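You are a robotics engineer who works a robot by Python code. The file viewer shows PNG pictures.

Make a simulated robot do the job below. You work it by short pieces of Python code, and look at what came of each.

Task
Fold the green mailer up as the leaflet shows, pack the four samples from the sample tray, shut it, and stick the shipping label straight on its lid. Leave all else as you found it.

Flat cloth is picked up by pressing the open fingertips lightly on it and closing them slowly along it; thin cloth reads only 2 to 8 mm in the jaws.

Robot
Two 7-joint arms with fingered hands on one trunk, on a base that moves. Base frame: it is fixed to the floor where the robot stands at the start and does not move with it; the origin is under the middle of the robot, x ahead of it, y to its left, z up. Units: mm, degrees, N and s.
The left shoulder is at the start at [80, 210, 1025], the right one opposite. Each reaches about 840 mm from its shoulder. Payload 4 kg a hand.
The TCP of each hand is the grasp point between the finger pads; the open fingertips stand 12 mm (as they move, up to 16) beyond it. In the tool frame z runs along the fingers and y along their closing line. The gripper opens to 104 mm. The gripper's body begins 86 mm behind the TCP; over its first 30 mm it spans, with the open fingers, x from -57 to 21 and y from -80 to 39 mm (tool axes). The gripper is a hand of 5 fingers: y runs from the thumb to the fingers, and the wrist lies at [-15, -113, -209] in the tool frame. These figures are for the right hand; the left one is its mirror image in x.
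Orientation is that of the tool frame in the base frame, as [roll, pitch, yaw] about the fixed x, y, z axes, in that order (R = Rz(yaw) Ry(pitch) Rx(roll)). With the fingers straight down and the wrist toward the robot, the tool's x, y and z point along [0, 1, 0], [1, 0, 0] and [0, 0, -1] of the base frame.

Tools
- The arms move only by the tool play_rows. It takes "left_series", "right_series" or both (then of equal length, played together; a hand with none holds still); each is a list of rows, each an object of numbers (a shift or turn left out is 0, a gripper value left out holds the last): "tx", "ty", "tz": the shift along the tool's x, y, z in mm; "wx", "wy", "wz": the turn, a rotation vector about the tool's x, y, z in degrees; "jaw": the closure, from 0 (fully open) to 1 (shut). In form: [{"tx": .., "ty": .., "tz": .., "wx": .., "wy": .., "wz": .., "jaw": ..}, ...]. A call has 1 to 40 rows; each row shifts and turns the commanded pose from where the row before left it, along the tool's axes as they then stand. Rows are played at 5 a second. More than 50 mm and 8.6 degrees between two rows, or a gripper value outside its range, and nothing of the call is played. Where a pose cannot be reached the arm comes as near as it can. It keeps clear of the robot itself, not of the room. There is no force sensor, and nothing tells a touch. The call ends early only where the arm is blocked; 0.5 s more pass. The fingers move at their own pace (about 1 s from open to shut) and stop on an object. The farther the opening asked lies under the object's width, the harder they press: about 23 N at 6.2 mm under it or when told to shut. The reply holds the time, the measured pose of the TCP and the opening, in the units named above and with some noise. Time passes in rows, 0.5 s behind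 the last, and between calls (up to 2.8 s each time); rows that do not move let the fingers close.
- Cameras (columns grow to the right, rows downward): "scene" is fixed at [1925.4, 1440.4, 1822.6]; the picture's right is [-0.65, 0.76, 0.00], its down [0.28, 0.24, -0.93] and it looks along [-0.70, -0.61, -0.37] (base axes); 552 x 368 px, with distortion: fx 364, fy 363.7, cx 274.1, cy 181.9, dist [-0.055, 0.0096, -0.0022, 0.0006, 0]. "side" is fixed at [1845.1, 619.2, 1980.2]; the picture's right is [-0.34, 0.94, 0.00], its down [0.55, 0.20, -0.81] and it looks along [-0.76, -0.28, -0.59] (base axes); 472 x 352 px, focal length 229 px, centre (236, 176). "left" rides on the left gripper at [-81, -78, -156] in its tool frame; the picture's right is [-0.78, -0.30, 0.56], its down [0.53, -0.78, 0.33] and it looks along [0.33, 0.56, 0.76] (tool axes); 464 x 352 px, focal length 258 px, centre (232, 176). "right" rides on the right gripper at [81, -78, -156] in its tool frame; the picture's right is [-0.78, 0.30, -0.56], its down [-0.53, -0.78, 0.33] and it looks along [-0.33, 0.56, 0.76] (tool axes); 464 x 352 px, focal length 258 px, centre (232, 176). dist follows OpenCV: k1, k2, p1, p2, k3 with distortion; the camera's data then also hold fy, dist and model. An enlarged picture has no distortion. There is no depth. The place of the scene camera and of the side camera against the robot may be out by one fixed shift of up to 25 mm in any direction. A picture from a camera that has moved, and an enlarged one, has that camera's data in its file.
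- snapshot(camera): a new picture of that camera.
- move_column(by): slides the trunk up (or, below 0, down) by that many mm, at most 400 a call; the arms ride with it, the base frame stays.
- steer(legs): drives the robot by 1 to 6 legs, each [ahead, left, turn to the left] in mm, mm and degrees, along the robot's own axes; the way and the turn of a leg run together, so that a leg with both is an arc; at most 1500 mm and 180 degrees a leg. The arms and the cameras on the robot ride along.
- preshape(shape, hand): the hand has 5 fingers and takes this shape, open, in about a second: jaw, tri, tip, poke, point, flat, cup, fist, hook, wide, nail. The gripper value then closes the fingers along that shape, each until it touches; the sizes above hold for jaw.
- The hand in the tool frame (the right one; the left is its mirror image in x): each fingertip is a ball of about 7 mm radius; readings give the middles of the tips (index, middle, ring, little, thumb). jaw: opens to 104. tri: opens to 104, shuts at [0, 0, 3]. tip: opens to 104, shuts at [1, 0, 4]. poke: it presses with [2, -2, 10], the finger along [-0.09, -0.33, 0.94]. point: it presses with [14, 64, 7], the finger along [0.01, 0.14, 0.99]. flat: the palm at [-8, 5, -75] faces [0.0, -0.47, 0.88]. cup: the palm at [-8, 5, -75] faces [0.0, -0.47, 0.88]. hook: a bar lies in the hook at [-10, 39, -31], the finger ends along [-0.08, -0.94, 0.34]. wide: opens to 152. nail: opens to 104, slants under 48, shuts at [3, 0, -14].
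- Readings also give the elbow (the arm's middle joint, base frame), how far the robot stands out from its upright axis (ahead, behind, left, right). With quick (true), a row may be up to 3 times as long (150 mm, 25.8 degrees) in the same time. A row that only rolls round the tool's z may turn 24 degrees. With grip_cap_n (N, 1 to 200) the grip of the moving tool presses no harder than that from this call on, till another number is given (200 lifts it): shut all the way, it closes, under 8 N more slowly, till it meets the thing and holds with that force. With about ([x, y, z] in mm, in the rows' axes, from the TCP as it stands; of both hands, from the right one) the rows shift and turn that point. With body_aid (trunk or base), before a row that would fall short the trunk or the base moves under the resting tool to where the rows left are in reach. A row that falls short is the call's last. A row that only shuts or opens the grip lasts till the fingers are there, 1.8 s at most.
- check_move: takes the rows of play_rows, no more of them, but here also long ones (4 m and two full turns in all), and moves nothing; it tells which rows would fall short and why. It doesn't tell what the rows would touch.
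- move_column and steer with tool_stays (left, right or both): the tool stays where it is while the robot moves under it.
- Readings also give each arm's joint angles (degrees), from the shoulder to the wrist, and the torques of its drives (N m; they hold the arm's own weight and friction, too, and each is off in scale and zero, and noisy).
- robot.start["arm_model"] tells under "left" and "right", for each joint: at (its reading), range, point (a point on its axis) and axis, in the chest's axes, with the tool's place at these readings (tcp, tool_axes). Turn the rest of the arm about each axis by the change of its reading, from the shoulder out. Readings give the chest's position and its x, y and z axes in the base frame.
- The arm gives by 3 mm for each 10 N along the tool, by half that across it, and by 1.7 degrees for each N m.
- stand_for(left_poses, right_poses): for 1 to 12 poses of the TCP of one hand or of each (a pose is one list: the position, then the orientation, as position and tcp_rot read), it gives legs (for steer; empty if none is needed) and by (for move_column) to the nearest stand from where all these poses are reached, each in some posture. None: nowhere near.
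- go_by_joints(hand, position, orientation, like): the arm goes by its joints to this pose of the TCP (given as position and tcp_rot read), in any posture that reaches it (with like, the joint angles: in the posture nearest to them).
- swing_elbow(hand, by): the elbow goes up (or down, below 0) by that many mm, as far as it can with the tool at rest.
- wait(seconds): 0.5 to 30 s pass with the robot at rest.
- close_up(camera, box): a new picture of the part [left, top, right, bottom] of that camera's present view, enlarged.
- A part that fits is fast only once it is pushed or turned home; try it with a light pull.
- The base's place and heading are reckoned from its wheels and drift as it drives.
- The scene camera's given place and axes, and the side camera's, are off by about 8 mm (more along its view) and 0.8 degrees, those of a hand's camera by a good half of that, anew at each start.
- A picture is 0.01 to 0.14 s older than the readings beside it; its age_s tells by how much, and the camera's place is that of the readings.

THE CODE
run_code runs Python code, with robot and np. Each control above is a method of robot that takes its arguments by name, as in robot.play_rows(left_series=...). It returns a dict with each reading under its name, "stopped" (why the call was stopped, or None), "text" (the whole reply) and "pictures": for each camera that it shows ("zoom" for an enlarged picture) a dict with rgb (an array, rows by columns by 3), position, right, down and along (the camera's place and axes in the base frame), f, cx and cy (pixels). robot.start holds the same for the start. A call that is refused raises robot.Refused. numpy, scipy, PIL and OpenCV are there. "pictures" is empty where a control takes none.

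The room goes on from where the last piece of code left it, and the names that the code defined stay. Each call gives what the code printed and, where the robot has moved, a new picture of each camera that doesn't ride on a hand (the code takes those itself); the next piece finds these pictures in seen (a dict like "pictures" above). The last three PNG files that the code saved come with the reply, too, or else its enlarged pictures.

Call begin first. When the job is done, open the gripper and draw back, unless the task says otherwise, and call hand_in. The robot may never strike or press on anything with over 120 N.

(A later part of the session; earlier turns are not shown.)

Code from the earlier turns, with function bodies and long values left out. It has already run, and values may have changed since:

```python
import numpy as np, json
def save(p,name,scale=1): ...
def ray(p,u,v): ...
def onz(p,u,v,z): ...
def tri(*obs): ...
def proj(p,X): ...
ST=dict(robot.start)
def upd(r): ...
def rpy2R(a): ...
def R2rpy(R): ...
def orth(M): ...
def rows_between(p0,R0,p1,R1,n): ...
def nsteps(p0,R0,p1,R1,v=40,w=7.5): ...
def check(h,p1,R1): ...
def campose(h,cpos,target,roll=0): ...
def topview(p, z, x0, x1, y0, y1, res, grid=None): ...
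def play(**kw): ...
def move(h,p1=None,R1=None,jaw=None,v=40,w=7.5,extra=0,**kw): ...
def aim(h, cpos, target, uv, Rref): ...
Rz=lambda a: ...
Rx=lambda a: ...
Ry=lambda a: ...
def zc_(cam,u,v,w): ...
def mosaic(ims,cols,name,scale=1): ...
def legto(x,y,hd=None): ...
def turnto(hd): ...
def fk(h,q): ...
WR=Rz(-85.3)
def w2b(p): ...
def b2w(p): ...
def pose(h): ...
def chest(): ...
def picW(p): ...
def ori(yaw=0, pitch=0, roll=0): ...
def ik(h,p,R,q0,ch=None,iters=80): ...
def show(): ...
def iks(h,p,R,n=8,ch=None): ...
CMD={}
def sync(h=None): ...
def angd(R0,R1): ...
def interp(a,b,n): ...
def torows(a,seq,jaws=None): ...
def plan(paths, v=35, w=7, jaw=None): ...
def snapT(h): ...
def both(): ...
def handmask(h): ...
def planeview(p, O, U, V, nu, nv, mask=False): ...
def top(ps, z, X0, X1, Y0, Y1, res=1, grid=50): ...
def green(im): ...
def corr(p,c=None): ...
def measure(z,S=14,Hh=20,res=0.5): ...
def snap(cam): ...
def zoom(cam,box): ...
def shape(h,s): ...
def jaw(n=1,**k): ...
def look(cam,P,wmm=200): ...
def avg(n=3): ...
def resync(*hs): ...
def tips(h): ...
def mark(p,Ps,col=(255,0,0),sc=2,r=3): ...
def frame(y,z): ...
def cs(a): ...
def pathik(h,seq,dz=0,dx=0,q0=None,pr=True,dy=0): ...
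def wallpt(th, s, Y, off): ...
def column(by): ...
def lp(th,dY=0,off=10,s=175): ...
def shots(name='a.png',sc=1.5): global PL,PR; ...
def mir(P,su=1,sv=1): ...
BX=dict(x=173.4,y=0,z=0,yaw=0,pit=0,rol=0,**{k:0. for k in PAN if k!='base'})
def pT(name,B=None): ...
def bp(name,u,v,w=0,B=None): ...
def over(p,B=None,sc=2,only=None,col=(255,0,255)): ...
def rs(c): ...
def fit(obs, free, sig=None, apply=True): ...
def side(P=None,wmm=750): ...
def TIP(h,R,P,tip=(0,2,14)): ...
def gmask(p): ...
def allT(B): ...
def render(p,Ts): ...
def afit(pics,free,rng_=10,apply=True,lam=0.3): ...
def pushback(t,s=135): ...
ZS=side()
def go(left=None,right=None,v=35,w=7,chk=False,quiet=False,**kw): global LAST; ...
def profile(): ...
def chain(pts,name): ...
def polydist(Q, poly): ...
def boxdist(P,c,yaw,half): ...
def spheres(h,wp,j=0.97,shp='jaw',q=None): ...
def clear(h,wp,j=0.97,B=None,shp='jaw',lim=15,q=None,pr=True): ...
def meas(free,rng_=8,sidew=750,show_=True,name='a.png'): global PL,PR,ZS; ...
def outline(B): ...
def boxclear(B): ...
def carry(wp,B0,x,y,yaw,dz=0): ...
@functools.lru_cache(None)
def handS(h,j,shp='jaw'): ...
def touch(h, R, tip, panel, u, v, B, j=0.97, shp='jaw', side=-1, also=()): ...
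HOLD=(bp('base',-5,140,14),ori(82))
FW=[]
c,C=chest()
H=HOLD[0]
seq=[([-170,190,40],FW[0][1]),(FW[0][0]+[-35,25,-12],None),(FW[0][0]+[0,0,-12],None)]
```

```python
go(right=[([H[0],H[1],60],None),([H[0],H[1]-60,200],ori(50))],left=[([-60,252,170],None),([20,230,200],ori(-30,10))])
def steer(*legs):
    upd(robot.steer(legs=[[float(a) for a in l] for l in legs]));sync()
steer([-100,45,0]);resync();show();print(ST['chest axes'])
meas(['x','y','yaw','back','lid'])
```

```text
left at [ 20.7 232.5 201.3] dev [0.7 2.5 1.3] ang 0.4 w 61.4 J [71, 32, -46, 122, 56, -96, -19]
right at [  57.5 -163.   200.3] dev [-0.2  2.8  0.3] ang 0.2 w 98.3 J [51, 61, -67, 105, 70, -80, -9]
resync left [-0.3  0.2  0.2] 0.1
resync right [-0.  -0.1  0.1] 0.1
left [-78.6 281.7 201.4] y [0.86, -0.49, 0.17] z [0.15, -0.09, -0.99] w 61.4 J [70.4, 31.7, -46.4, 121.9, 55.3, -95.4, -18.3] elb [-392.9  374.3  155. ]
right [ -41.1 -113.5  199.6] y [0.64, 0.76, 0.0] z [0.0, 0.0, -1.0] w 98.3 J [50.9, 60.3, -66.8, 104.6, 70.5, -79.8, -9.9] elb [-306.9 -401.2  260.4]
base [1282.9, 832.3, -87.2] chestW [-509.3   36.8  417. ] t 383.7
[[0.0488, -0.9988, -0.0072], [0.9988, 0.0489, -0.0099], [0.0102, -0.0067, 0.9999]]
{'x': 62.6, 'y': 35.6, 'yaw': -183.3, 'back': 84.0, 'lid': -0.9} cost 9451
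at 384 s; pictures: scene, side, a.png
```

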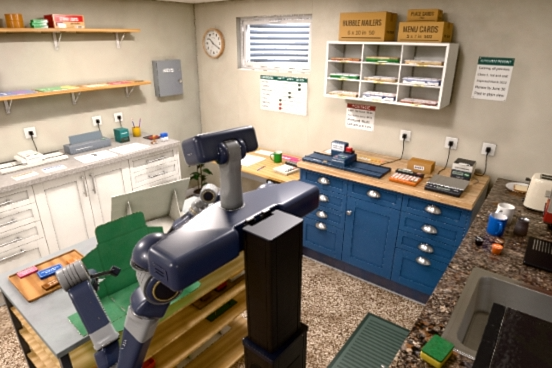

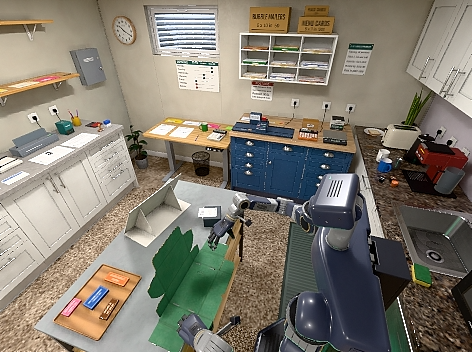

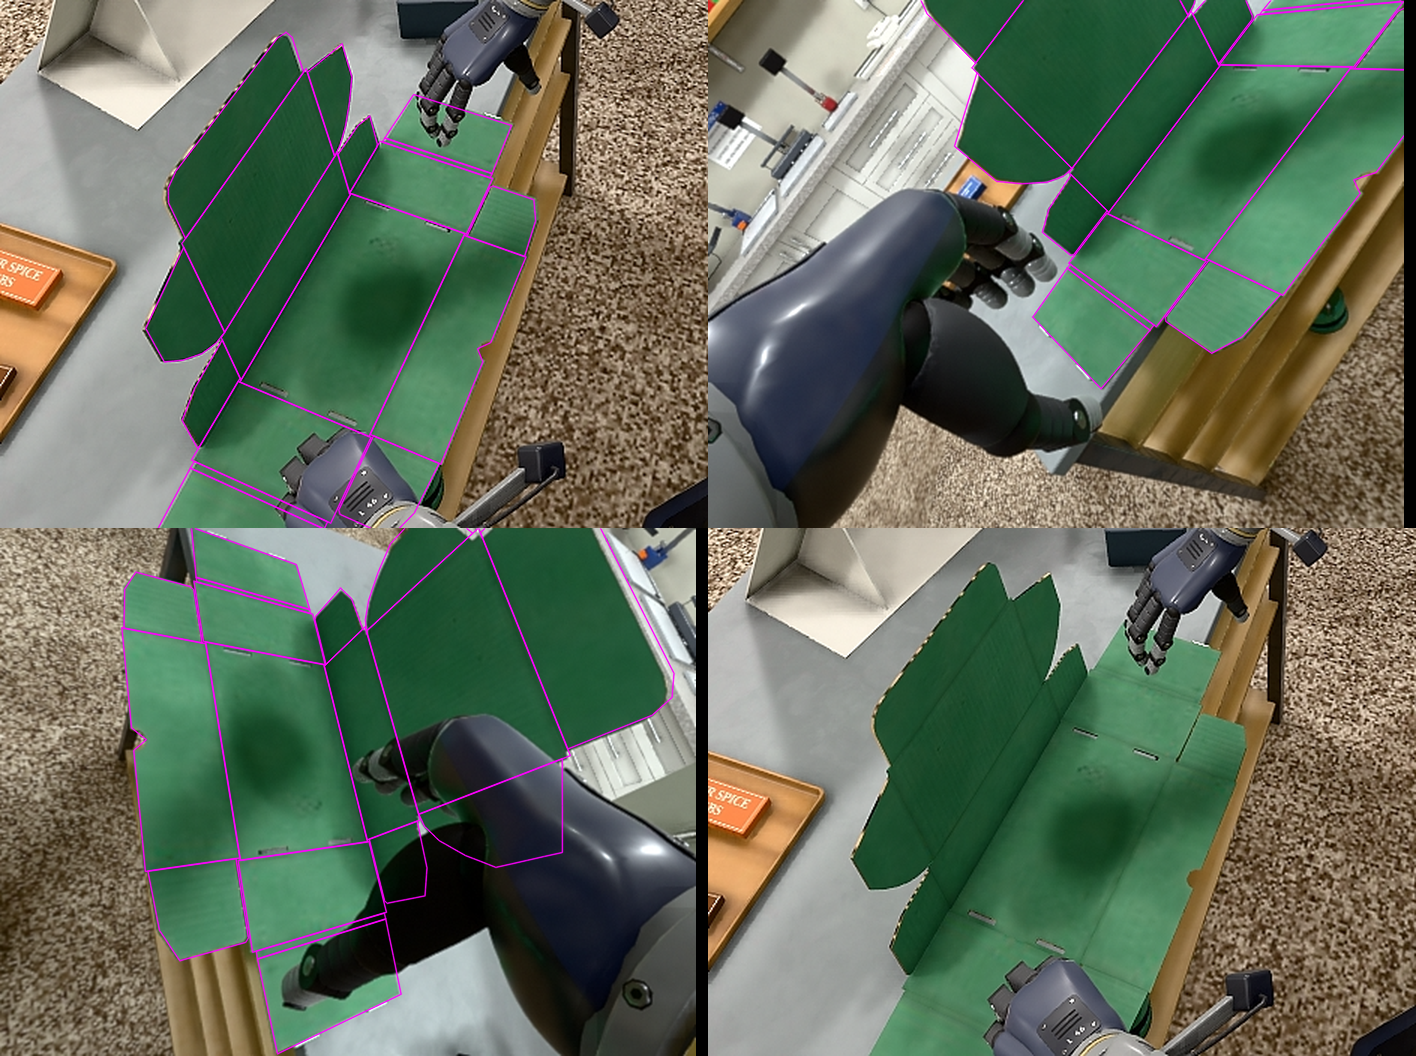

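```python
H=bp('base',-5,120,14)
def fw(th):
    R=ori(-25,np.interp(th,[0,60,125],[33,25,5]));B=dict(BX,front=th)
    return touch('left',R,(11,108,-16),'front',76.2+56,-30,B,0,'flat',also=('efM',))
FW=[fw(t) for t in range(0,126,10)]
seq=[([-200,230,100],ori(-25,25)),(FW[0][0]+[-50,25,-12],FW[0][1]),(FW[0][0]+[0,0,-12],None)]
if go(left=seq+FW,chk=True):
    go(right=[([H[0]-10,H[1]-30,140],HOLD[1]),([H[0],H[1],40],None)])
    go(right=[([H[0],H[1],24],None),([H[0],H[1],10],None)],v=10)
    shape('left','flat');jaw(left=0)
    go(left=seq,v=25)
    meas(['x','y','yaw'])
```

```text
CHK every row is in reach
right at [ 59.9 -84.1  38.7] dev [-0.8  0.3 -1.3] ang 0.1 w 98.3 J [25, 58, -64, 51, 85, -72, -71]
right at [ 60.5 -83.7  19.1] dev [-0.2  0.8  9.1] ang 1.3 w 97.0 J [24, 57, -65, 47, 87, -69, -75]
left w 0.1 tips [[-11.7, 95.9, -24.8], [10.3, 106.2, -19.9], [33.0, 98.5, -24.4], [55.2, 74.6, -36.5], [-40.9, 56.3, -47.2]]
left at [-146.7   95.9  -93.7] dev [-0.2 -1.9  0.2] ang 0.2 w 0.1 J [87, -46, -21, 86, 62, -68, -133]
{'x': 62.5, 'y': 35.0, 'yaw': -183.2} cost 12226
at 395 s; pictures: scene, side, a.png
```

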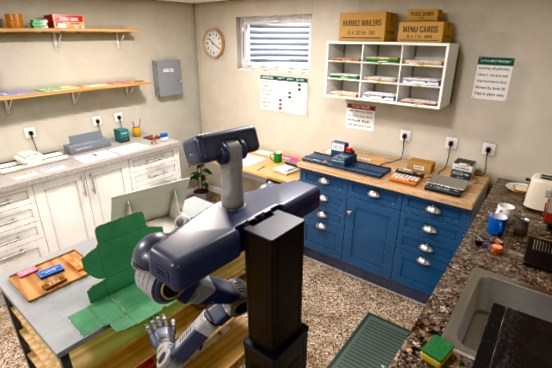

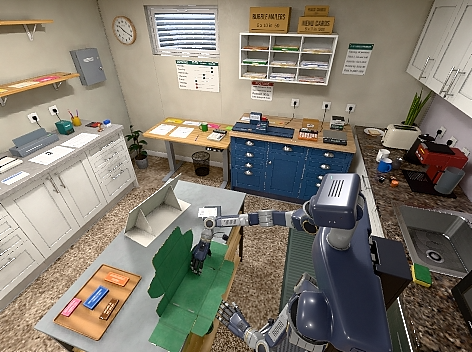

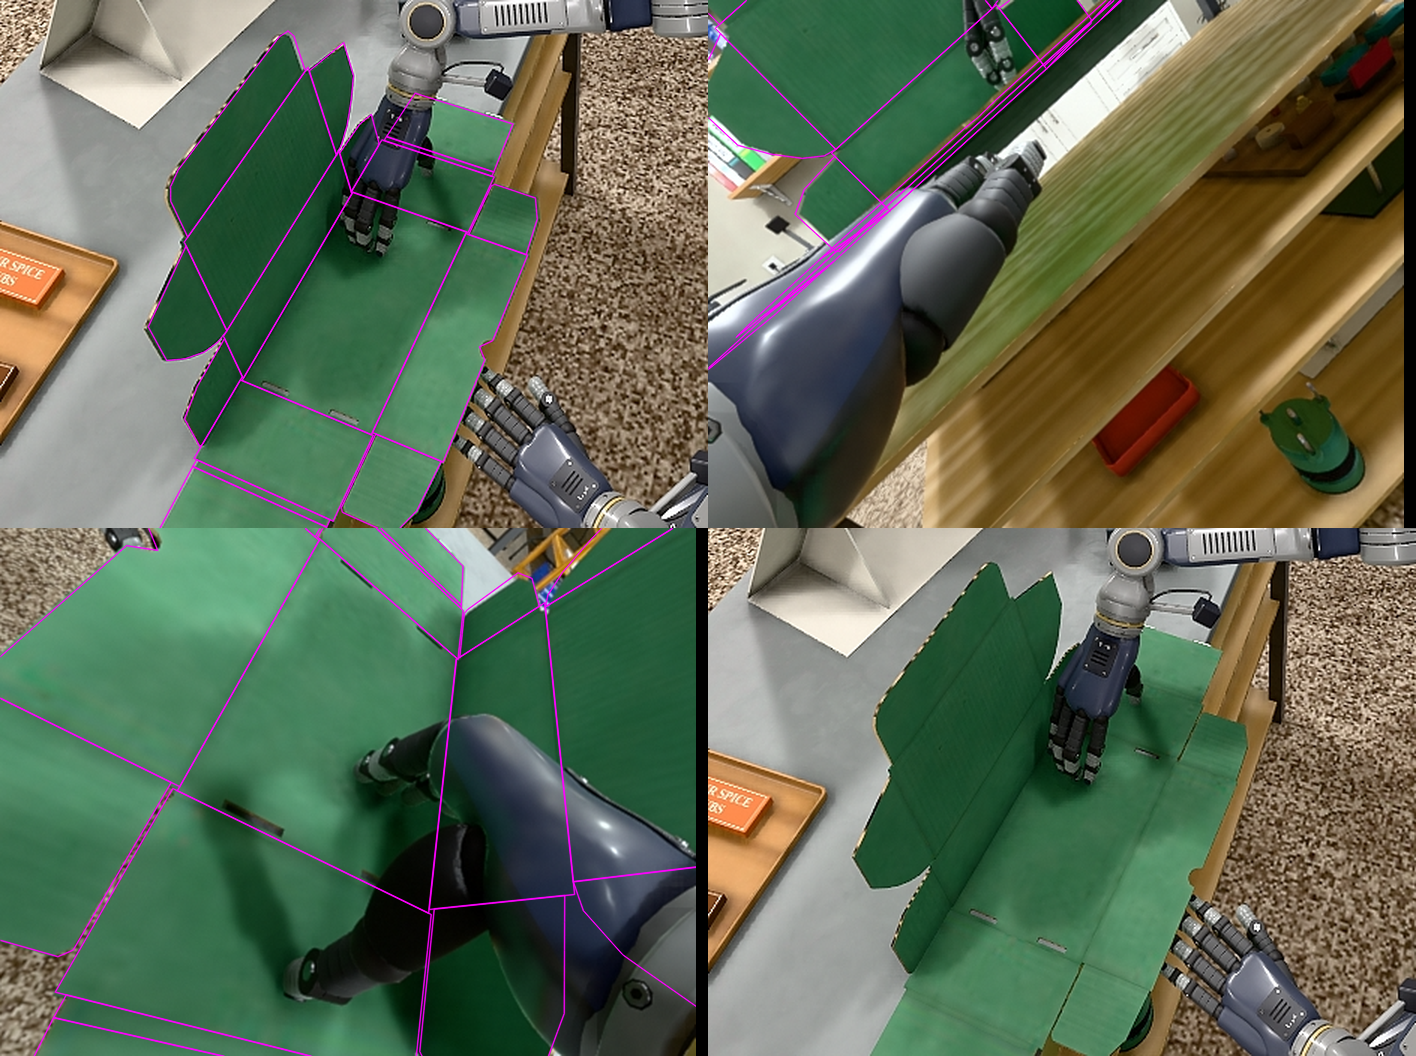

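```python
go(left=FW[:10],v=10)
BX.update(front=88);meas(['x','y','yaw','front','pit'])
```

```text
left at [-117.8  101.9   17. ] dev [-1.1 -0.8  2.7] ang 0.2 w 0.1 J [82, -55, -45, 115, 19, -59, -87]
{'x': 67.6, 'y': 36.5, 'yaw': -185.1, 'front': 86.0, 'pit': -0.4} cost 8984
at 404 s; pictures: scene, side, a.png
```

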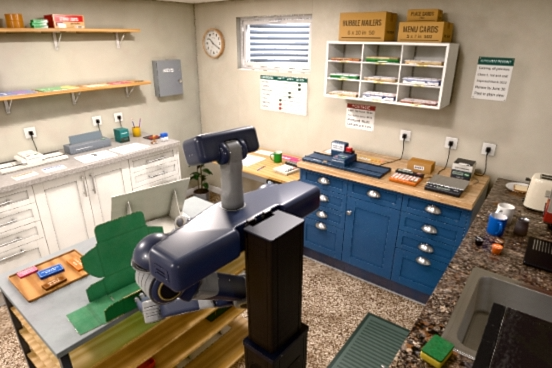

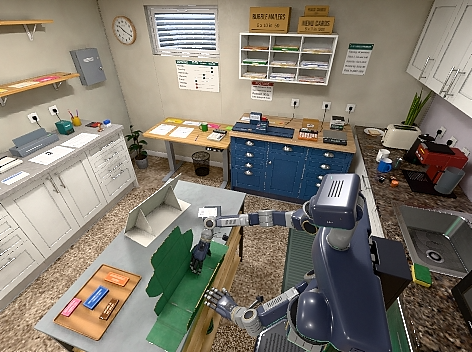

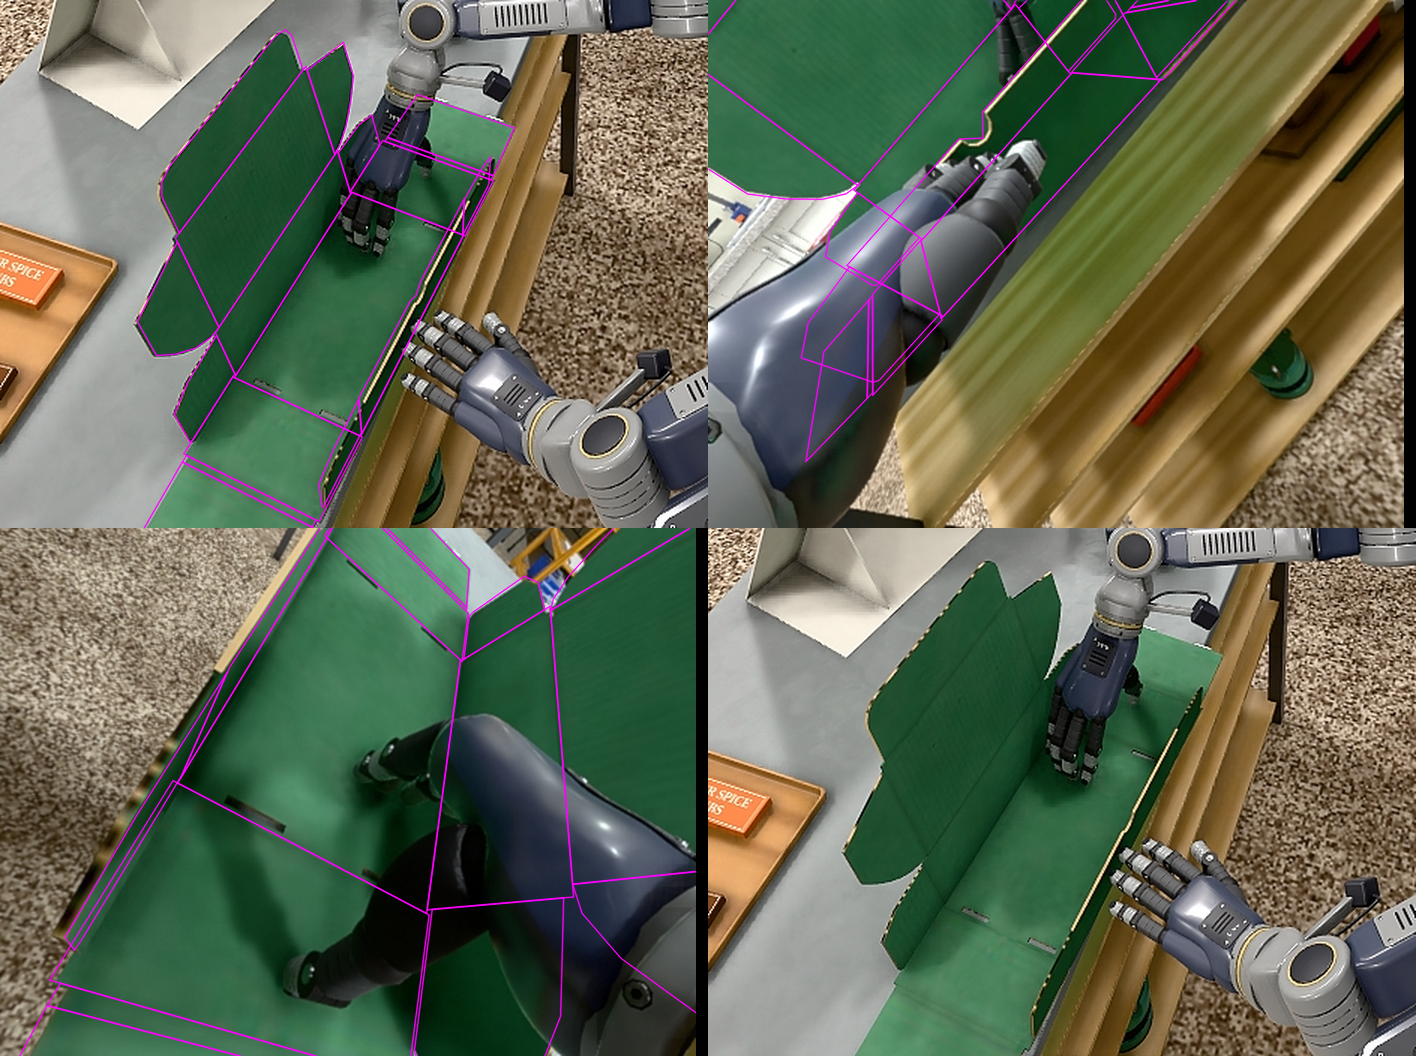

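```python
BX['pit']=0
def fw(th,v=50,s=60):
    R=ori(-20,np.interp(th,[0,60,125],[33,25,8]));B=dict(BX,front=th)
    return touch('left',R,(11,108,-16),'front',76.2+s,v,B,0,'flat',also=('efM','efP'))
seq=[fw(45,-30),fw(45)]+[fw(t) for t in(60,70,80,90,100,110,116,122)]
if go(left=seq,chk=True):
    go(left=seq,v=12)
    BX.update(front=118);meas(['x','y','yaw','front'])
```

```text
CHK left hand would fall short: row 7, 8, 9, 10, 11 (row 7: the arm would meet the robot's body; short by 12.0 mm and 3.0 degrees; another posture of the arm reaches the last pose; with body_aid the robot looks for a place from which the rows are in reach)
at 406 s; pictures: scene, side
```

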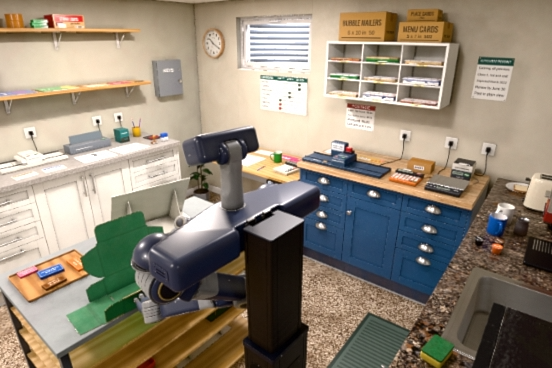

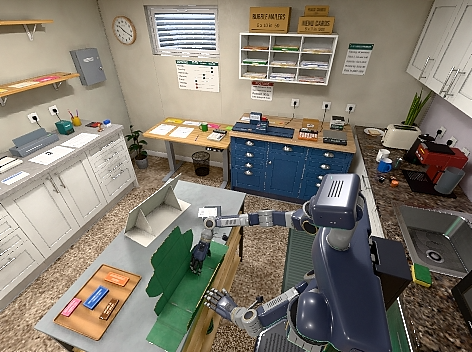

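```python
def fw(th,v=50,s=60,yaw=-45):
    R=ori(yaw,np.interp(th,[0,60,125],[33,25,8]));B=dict(BX,front=th)
    return touch('left',R,(22,104,-18),'front',76.2+s,v,B,0,'flat',also=('efM','efP'))
for v_,yw in((45,-45),(30,-45),(30,-55),(10,-45)):
    seq=[fw(45,-30,60,-25),fw(45,v_,60,yw)]+[fw(t,v_,60,yw) for t in(60,70,80,90,100,110,116,122)]
    if go(left=seq,chk=True):
        print(v_,yw);go(left=seq,v=12)
        BX.update(front=118);meas(['x','y','yaw','front']);break
```

```text
CHK every row is in reach
45 -45
left at [-78.1  51.9  28.9] dev [-1.   0.2  2.3] ang 0.6 w 0.1 J [90, -35, -77, 105, 6, -74, -67]
{'x': 68.3, 'y': 36.5, 'yaw': -184.9, 'front': 117.8} cost 11499
at 414 s; pictures: scene, side, a.png
```

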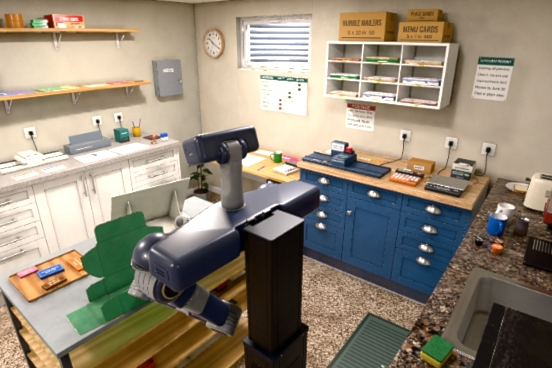

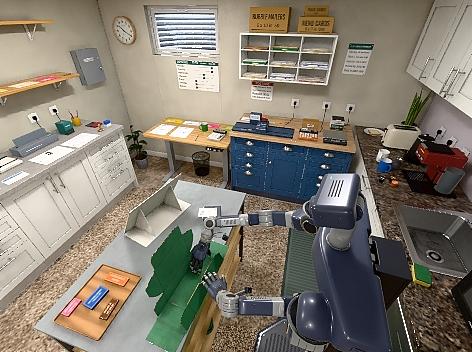

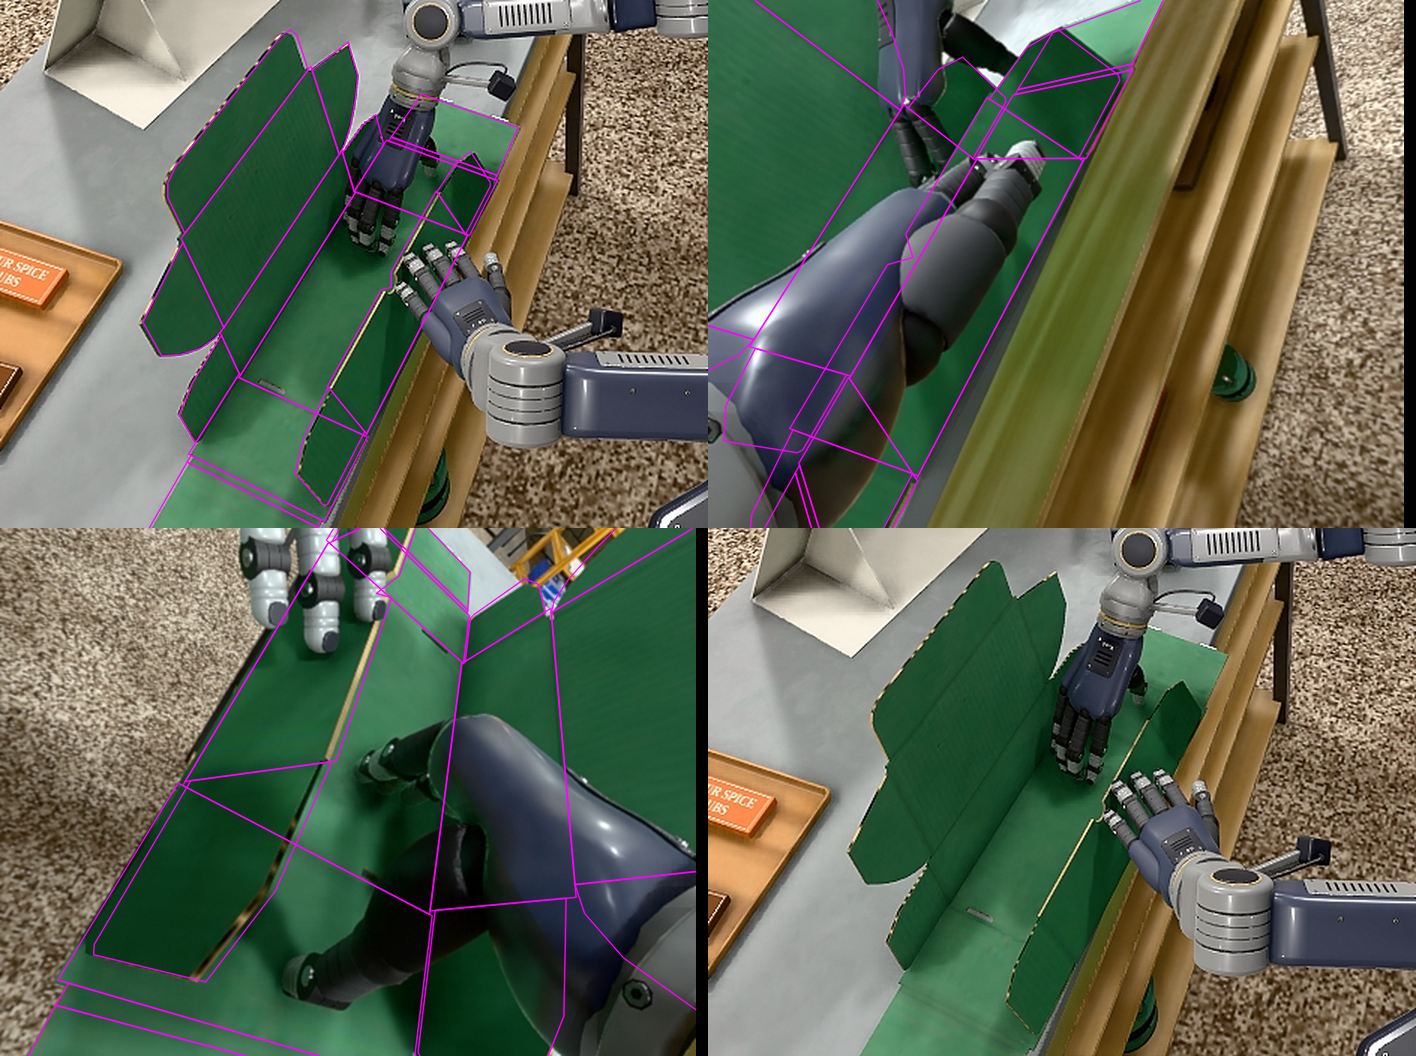

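```python
go(left=[fw(t,45,58) for t in(125,128)],v=12)
go(left=[fw(t,45,60) for t in(115,100,85,70,55)],v=15)
go(left=[([-150,130,90],None),([-100,230,160],ori(-40,10))])
BX.update(front=87);meas(['x','y','yaw','front','back','lid'])
```

```text
left at [-68.7  51.5  32.4] dev [3.  0.1 8.9] ang 2.0 w 0.1 J [92, -36, -79, 104, 6, -73, -68]
left at [-133.3   46.9   -5.6] dev [-0.3 -0.3 11.2] ang 3.6 w 0.1 J [71, -42, -39, 104, 45, -67, -104]
left at [-100.1  229.6  160.3] dev [-0.1 -0.4  0.3] ang 0.3 w 0.1 J [76, 21, -59, 124, 52, -92, -29]
{'x': 67.3, 'y': 36.1, 'yaw': -184.9, 'front': 73.0, 'back': 80.3, 'lid': 3.7} cost 8847
at 424 s; pictures: scene, side, a.png
```

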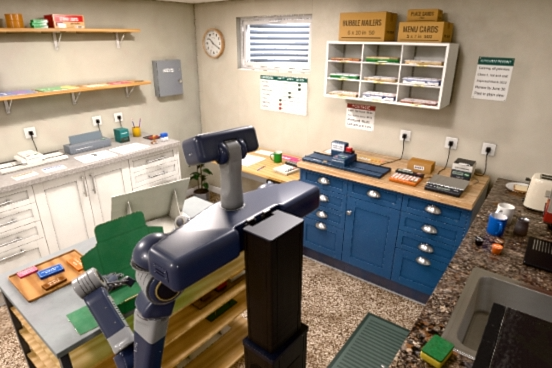

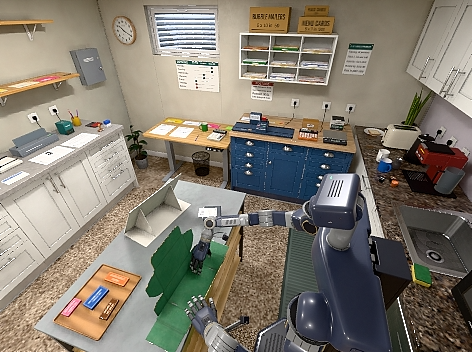

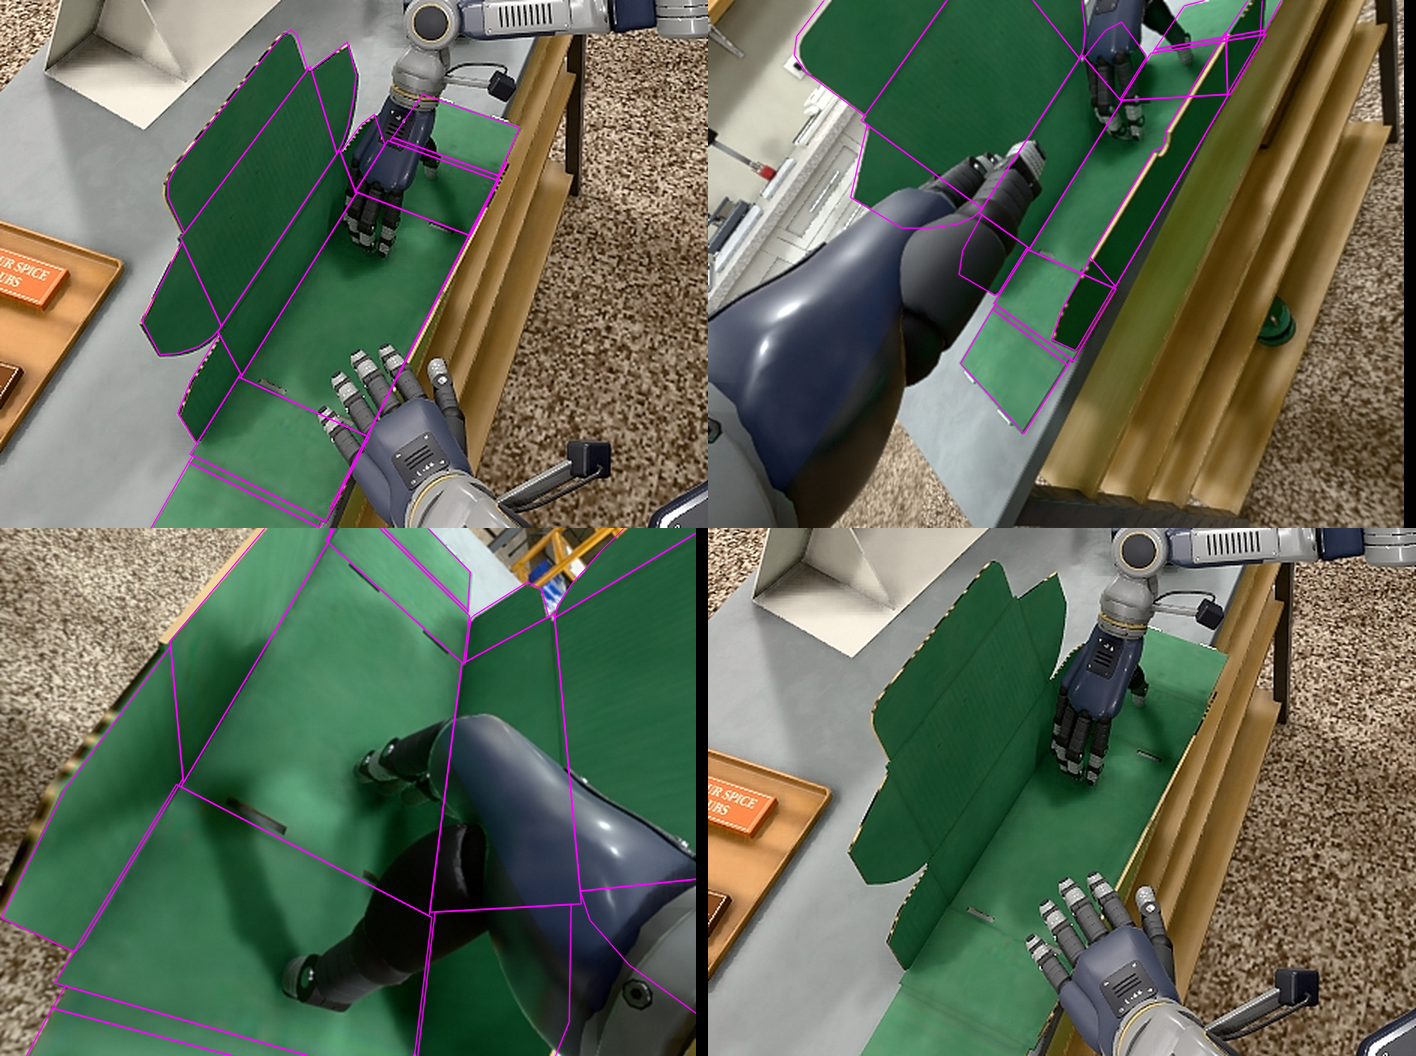

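```python
shape('left','jaw');jaw(2,left=0.97)
p=CMD['right'][0]
H=bp('base',5,243,14);RH=ori(30)
clear('right',(H,RH),0.2,dict(BX,front=140),lim=20)
go(right=[([p[0],p[1],45],None),([H[0],H[1],45],RH,0.2)],v=25)
jaw(right=0.2)
go(right=[([H[0],H[1],24],None),([H[0],H[1],9],None)],v=10)
def fw2(th,v=35,s=52):
    R=ori(BX['yaw']+180,np.interp(th,[73,100,140],[25,15,0]));B=dict(BX,front=th)
    return touch('left',R,(10,8,10),'front',76.2+s,v,B,0.97,'jaw',also=('efM','efP'))
seq=[(fw2(65)[0]+[-20,0,50],fw2(65)[1])]+[fw2(t) for t in(65,75,85,95,105,115,123,130,135,140)]
for s_,t in zip(seq[1:],(65,75,85,95,105,115,123,130,135,140)):clear('left',s_,0.97,dict(BX,front=t))
if go(left=seq,chk=True):
    go(left=seq[0]);go(left=seq[1:],v=10)
    BX.update(front=135);meas(['x','y','yaw','front'])
```

```text
left w 2.2 tips [[-5.8, 8.6, 4.6], [10.8, 7.9, 3.9], [28.5, 9.4, 0.1], [41.7, 11.3, -11.3], [-0.1, -10.3, 2.5]]
    right [  41.4 -205.6   17. ] {'sP': (3.9, 'index'), 'rP': (0.1, 'index'), 'iP': (-0.5, 'index'), 'table': (2.5, 'index')}
right at [  41.4 -207.    43.1] dev [-0.  -1.4 -1.9] ang 0.3 w 88.3 J [54, 46, -72, 80, 55, -60, -18]
right w 79.4 tips [[6.1, 46.6, 6.0], [-11.2, 45.1, 3.8], [-28.2, 48.3, 0.5], [-41.0, 46.5, -14.3], [-0.4, -35.7, 4.1]]
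right at [  44.5 -205.6   18.3] dev [3.  0.  9.3] ang 0.9 w 82.2 J [53, 45, -73, 76, 55, -55, -20]
    left [-76.2   3.2  41.6] {'front': (0.0, 'middle')}
    left [-62.6   2.1  52.2] {'front': (0.1, 'middle')}
    left [-50.1   1.   59.4] {'front': (0.1, 'middle')}
    left [-36.7  -0.2  63.6] {'front': (0.0, 'middle')}
    left [-24.   -1.3  65.2] {'front': (0.1, 'middle')}
    left [-11.4  -2.3  64. ] {'front': (0.1, 'middle')}
    left [-2.1 -3.1 61.4] {'front': (0.1, 'middle')}
    left [ 5.4 -3.8 58. ] {'front': (0.1, 'middle')}
    left [10.3 -4.2 55. ] {'front': (0.1, 'middle')}
    left [14.6 -4.6 51.9] {'front': (0.1, 'index')}
CHK every row is in reach
left at [-96.5   5.   92.9] dev [-0.3  1.7  1.3] ang 0.3 w 2.8 J [42, -25, -78, 110, -56, -48, 34]
left at [13.3 -3.1 56.2] dev [-1.3  1.4  4.3] ang 0.6 w 2.8 J [105, -48, -107, 82, -46, -60, -1]
{'x': 72.0, 'y': 36.0, 'yaw': -186.1, 'front': 135.1} cost 11731
at 444 s; pictures: scene, side, a.png
```

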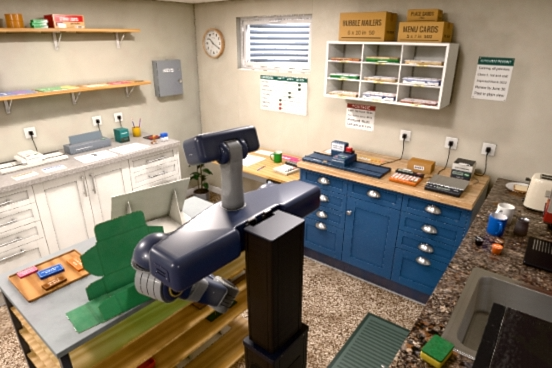

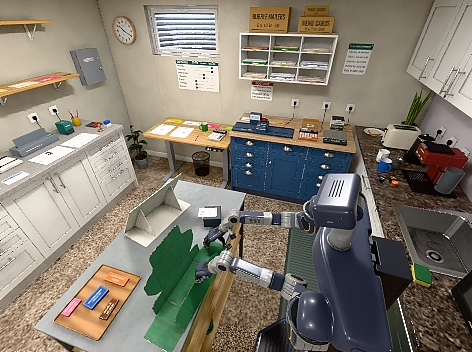

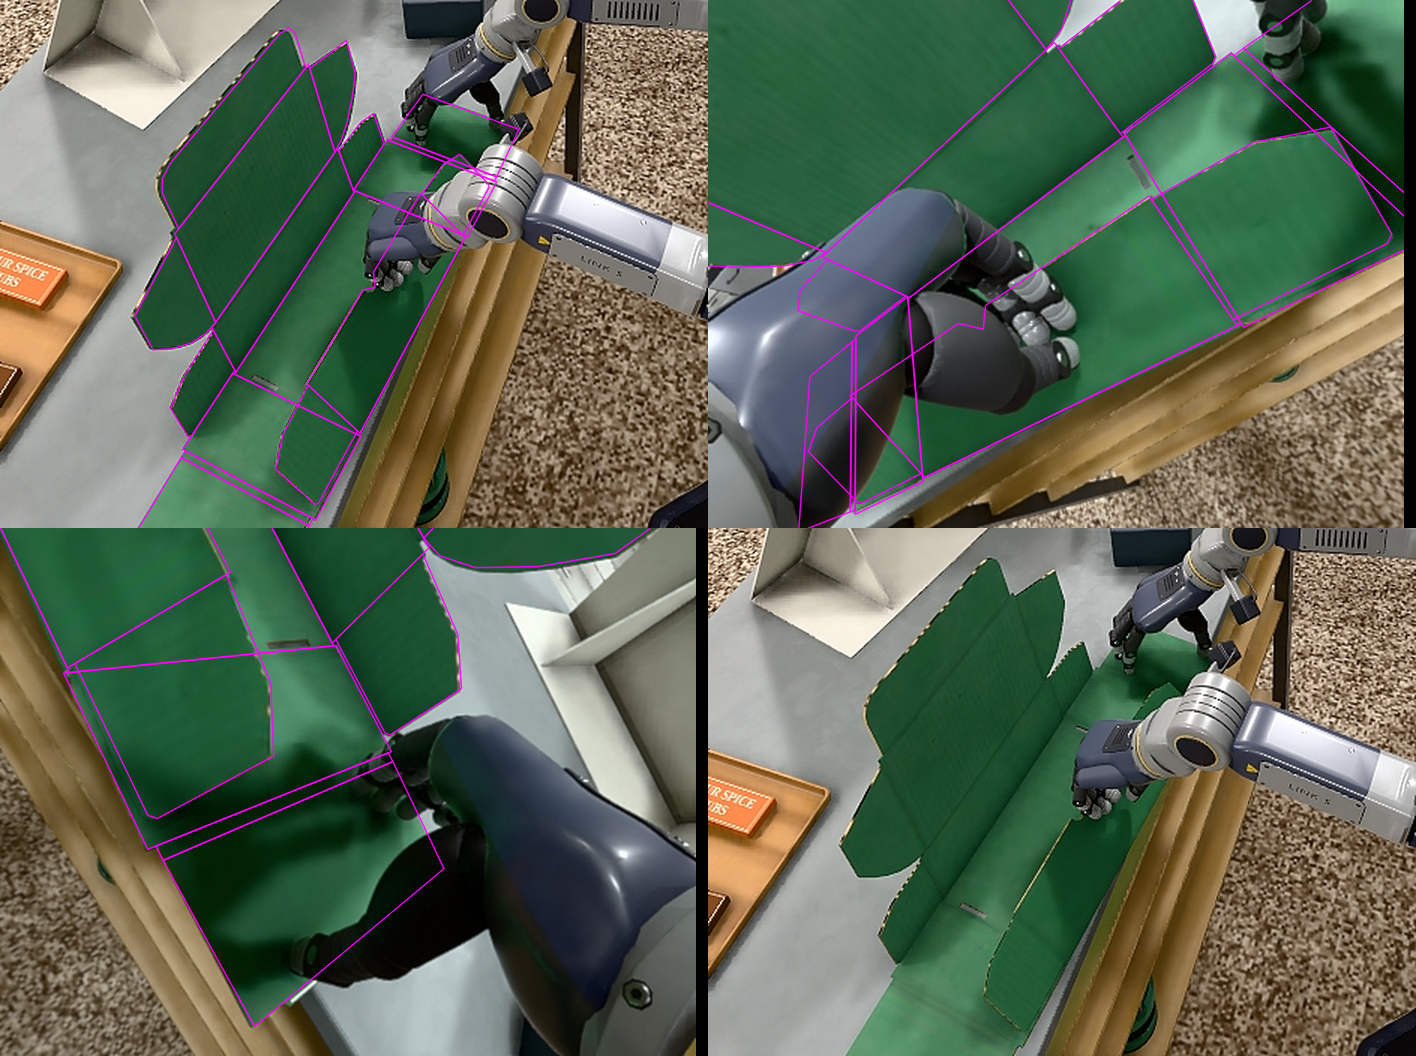

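```python
go(left=[fw2(t) for t in(130,115,100,85,72)]+[(fw2(72)[0]+[-10,0,70],None)],v=15)
go(left=([-60,200,170],ori(-35,10)))
BX.update(front=87);meas(['x','y','yaw','front','back','lid'])
```

```text
MSG ["left hand out of reach, approached as far as the arm can: row 8 (row 8: the arm would meet the robot's body; short by 5.0 mm and 1.0 degrees)"]
Traceback (most recent call last):
  File "code64", line 2, in <module>
    go(left=[fw2(t) for t in(130,115,100,85,72)]+[(fw2(72)[0]+[-10,0,70],None)],v=15)
    ~~^^^^^^^^^^^^^^^^^^^^^^^^^^^^^^^^^^^^^^^^^^^^^^^^^^^^^^^^^^^^^^^^^^^^^^^^^^^^^^^
  File "code45", line 21, in go
    raise RuntimeError('move ended early: '+str(r.get('stopped')))
RuntimeError: move ended early: None
at 446 s; pictures: scene, side
```

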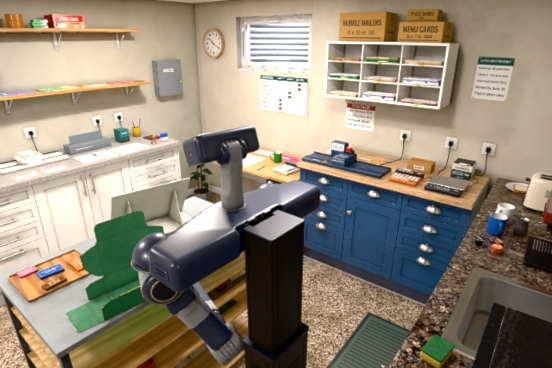

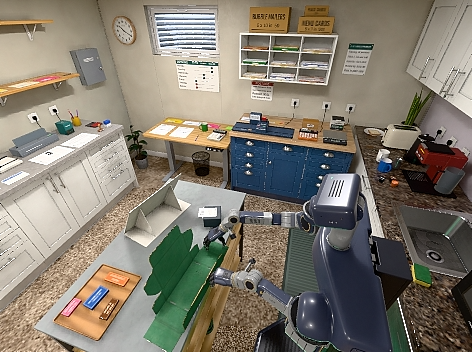

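```python
show()
def gj(h,p,R,like=None):
    kw={} if like is None else dict(like=[float(x) for x in like])
    r=upd(robot.go_by_joints(hand=h,position=[float(x) for x in w2b(p)],orientation=[float(x) for x in R2rpy(WR@R)],**kw))
    CMD[h]=(np.array(p,float),R);P,Rr=pose(h);print(h,'gj dev',P-CMD[h][0],round(angd(R,Rr),1),np.round(ST[h+'_joint angles']).astype(int).tolist())
seq=[([-70,60,110],None),([-70,220,200],ori(-15,10))]
if go(left=seq,chk=True):
    go(left=seq)
    gj('left',[-70,230,220],ori(-25,5),[60,45,-60,110,50,-90,0])
    BX.update(front=87);meas(['x','y','yaw','front','back','lid'])
```

```text
left [-50.4   3.4  58.3] y [0.92, -0.1, 0.37] z [0.37, -0.04, -0.93] w 2.8 J [63.7, -29.2, -84.8, 101.0, -46.0, -40.0, 19.0] elb [-520.7  112.3  157.2]
right [  44.6 -204.8   19.5] y [0.87, 0.49, 0.01] z [0.01, 0.0, -1.0] w 80.9 J [53.0, 45.0, -73.1, 76.3, 54.5, -55.7, -19.5] elb [-340.3 -365.2  201. ]
base [1282.9, 832.3, -87.2] chestW [-513.2   37.3  419.7] t 446.5
CHK every row is in reach
left at [-70.9 220.6 198.7] dev [-0.9  0.6 -1.3] ang 0.3 w 2.8 J [61, 30, -60, 130, 30, -92, 9]
left gj dev [ 0.3  0.  -0.6] 0.5 [69, 55, -67, 124, 56, -85, 14]
{'x': 72.1, 'y': 34.1, 'yaw': -186.1, 'front': 86.9, 'back': 81.4, 'lid': 1.6} cost 11097
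at 451 s; pictures: scene, side, a.png
```

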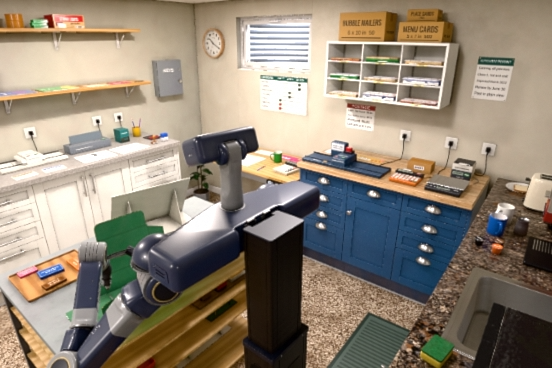

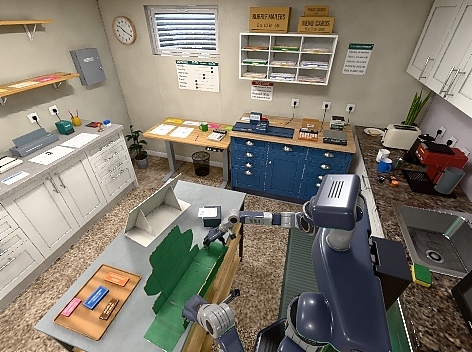

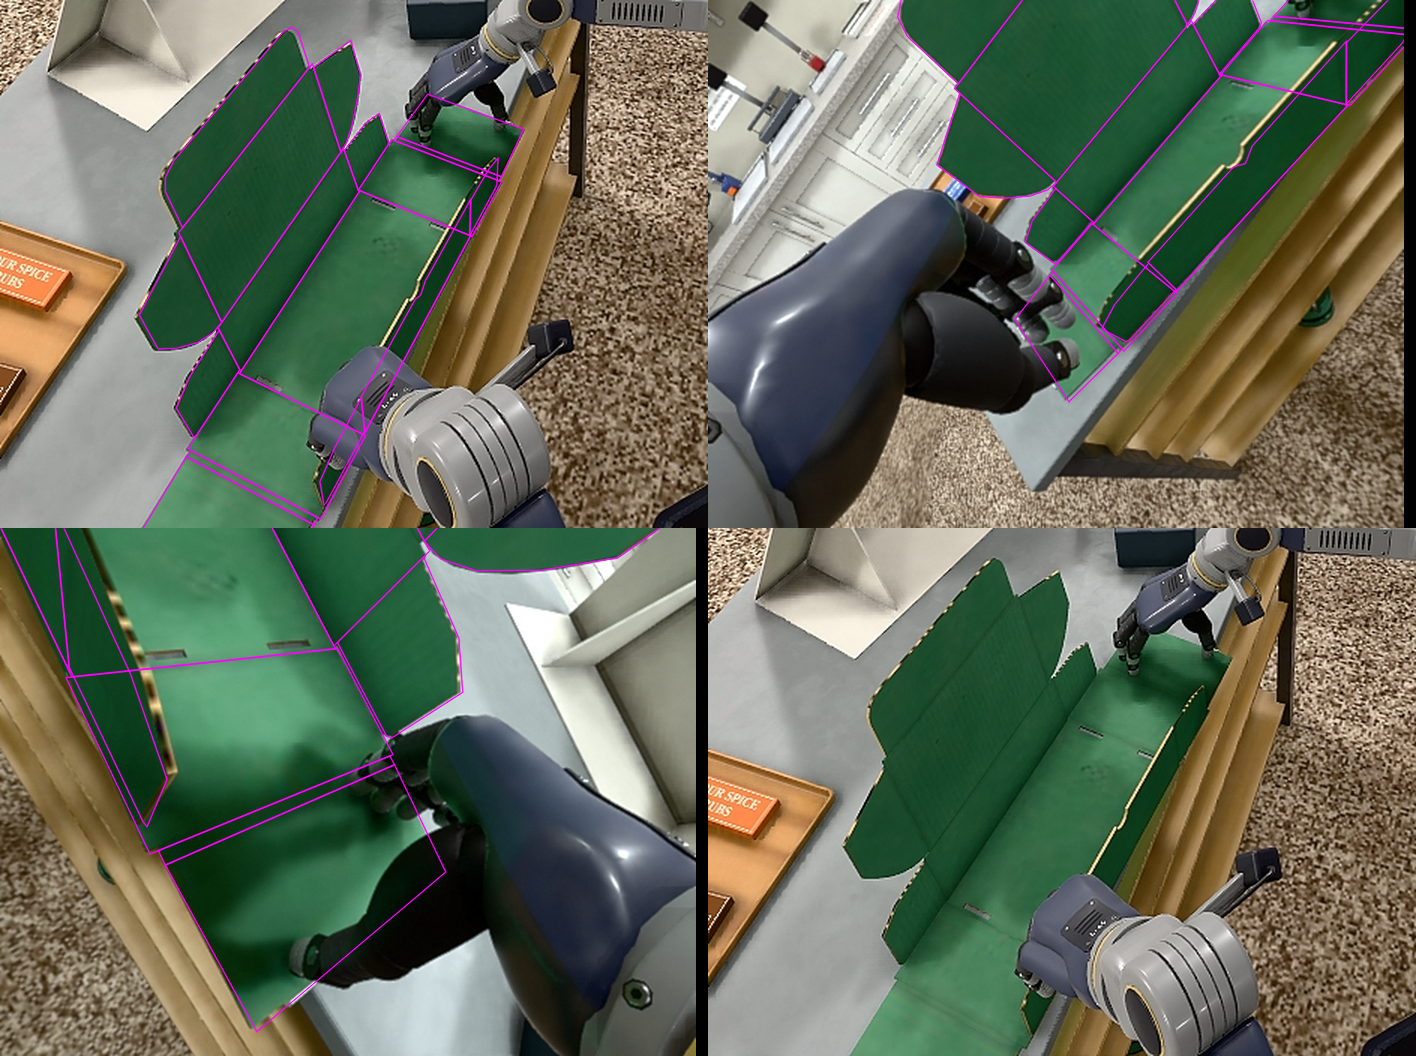

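```python
fit([(PL,1.5,[('front',154.8,11,535,146),('front',154.8,-11,518,166),('front',154.8,117.5,627,41),('front',154.8,-117.5,433,256)]),(ZS,1.5,[('front',154.8,11,422,278),('front',154.8,-11,410,300)]),(PR,1.5,[('efP',137,191,176,244),('ebP',-137,191,461,160),('ebP',-149,165,457,110)])],['front','back'])
z1=look('left',bp('base',0,0,40),260);z2=look('right',bp('base',0,140,40),260)
mosaic([over(z1,sc=1.5),over(z2,sc=1.5)],2,'a.png')
```

```text
{'front': 91.8, 'back': 83.0} res mm [ 2.1 -2.2  1.  -1.8  2.4 -0.8  1.6  2.  -2.4  0.5 -0.5 -3.4  2.7  0.6
  0.3  2.6  0.2 -0. ]
at 451 s; pictures: a.png
```

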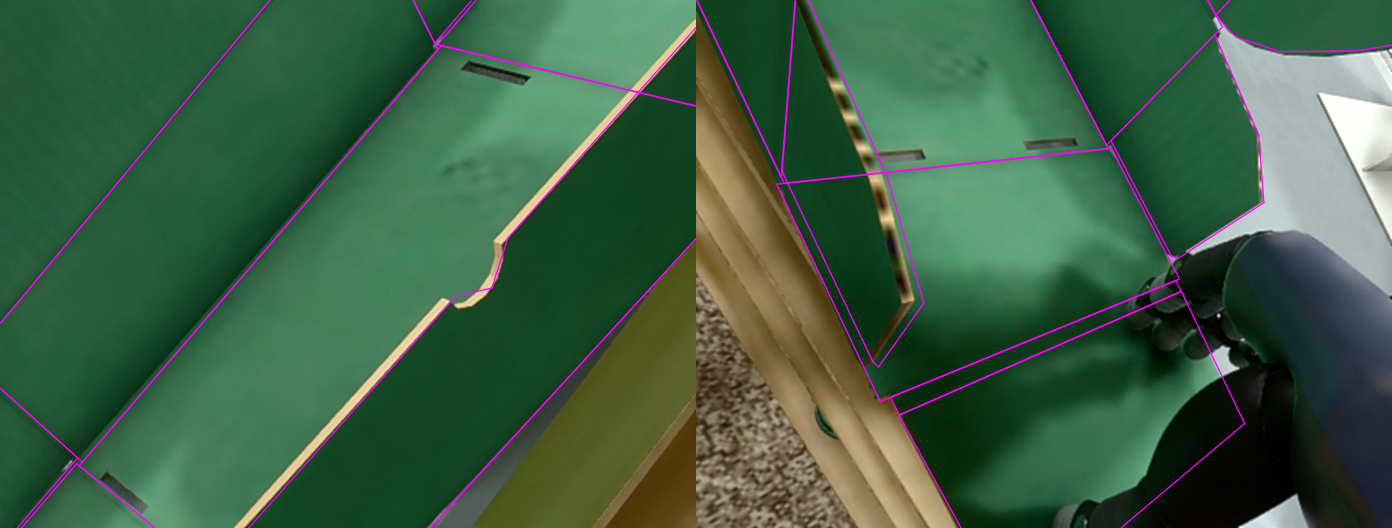

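```python
BX.update(lid=0,front=91)
RB=lambda:Rz(BX['yaw']+180)
def bw(th,j=0.55):
    R=RB()@Ry(-np.interp(th,[83,128],[0,18]))@Rz(8)@frame([1,0,0],[0,-0.85,-0.52]);B=dict(BX,back=th,lid=0)
    return touch('left',R,(10,28,8),'lid',-76.2-125,-108,B,j,'jaw',also=('dM',))
for t in(83,100,115,128):
    w_=bw(t);clear('left',w_,0.55,dict(BX,back=t));print(clear('right',CMD['right'],0.2,dict(BX,back=t),pr=False)['dP'])
w0=bw(78);pre=(w0[0]-w0[1][:,2]*110,w0[1])
clear('left',pre,0.55);clear('left',((pre[0]+w0[0])/2,w0[1]),0.55)
seq=[pre,w0]+[bw(t) for t in(85,95,105,113,120,125,128)]
pathik('left',seq[::2]);go(left=seq,chk=True)
```

```text
left [244.2 121.9 127.7] {'dM': (0.1, 'palm')}
(87.9, 'middle')
    left [192.2 127.5 150.3] {'lid': (8.8, 'thumb'), 'dM': (0.1, 'palm')}
(64.7, 'palm')
    left [145.3 132.5 154.7] {'lid': (4.3, 'thumb'), 'dM': (0.1, 'thumb')}
(45.6, 'palm')
    left [105.7 136.8 147. ] {'lid': (1.6, 'thumb'), 'dM': (0.1, 'thumb')}
(39.2, 'palm')
    left [255.4 214.2 173.7] {}
    left [256.9 167.3 145. ] {}
    [17, 77, -17, 2, 86, -59, -23] err 43.9 marg 0 elb [-151.2  324.4  328.5] wr [139.  391.8 288.8]
    [11, 60, -13, 22, 77, -51, -11] err 0.0 marg 20 elb [-181.3  288.6  249.2] wr [117.9 305.1 225.8]
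    [18, 42, -15, 56, 72, -53, -4] err 0.0 marg 54 elb [-252.8  299.1  177.1] wr [ 43.3 313.1 227.2]
    [21, 31, -14, 69, 73, -53, -9] err 0.0 marg 62 elb [-302.   292.3  146.6] wr [ -9.5 318.8 210.9]
    [22, 25, -13, 74, 76, -54, -14] err 0.0 marg 61 elb [-328.6  285.   134.5] wr [-36.6 321.7 195.9]
CHK left hand would fall short: row 10 (row 10: joint 4 at its end (1 is at the shoulder); short by 9.0 mm and 2.0 degrees; another posture of the arm reaches the last pose; with body_aid the robot looks for a place from which the rows are in reach)
at 451 s; pictures: scene, side
```

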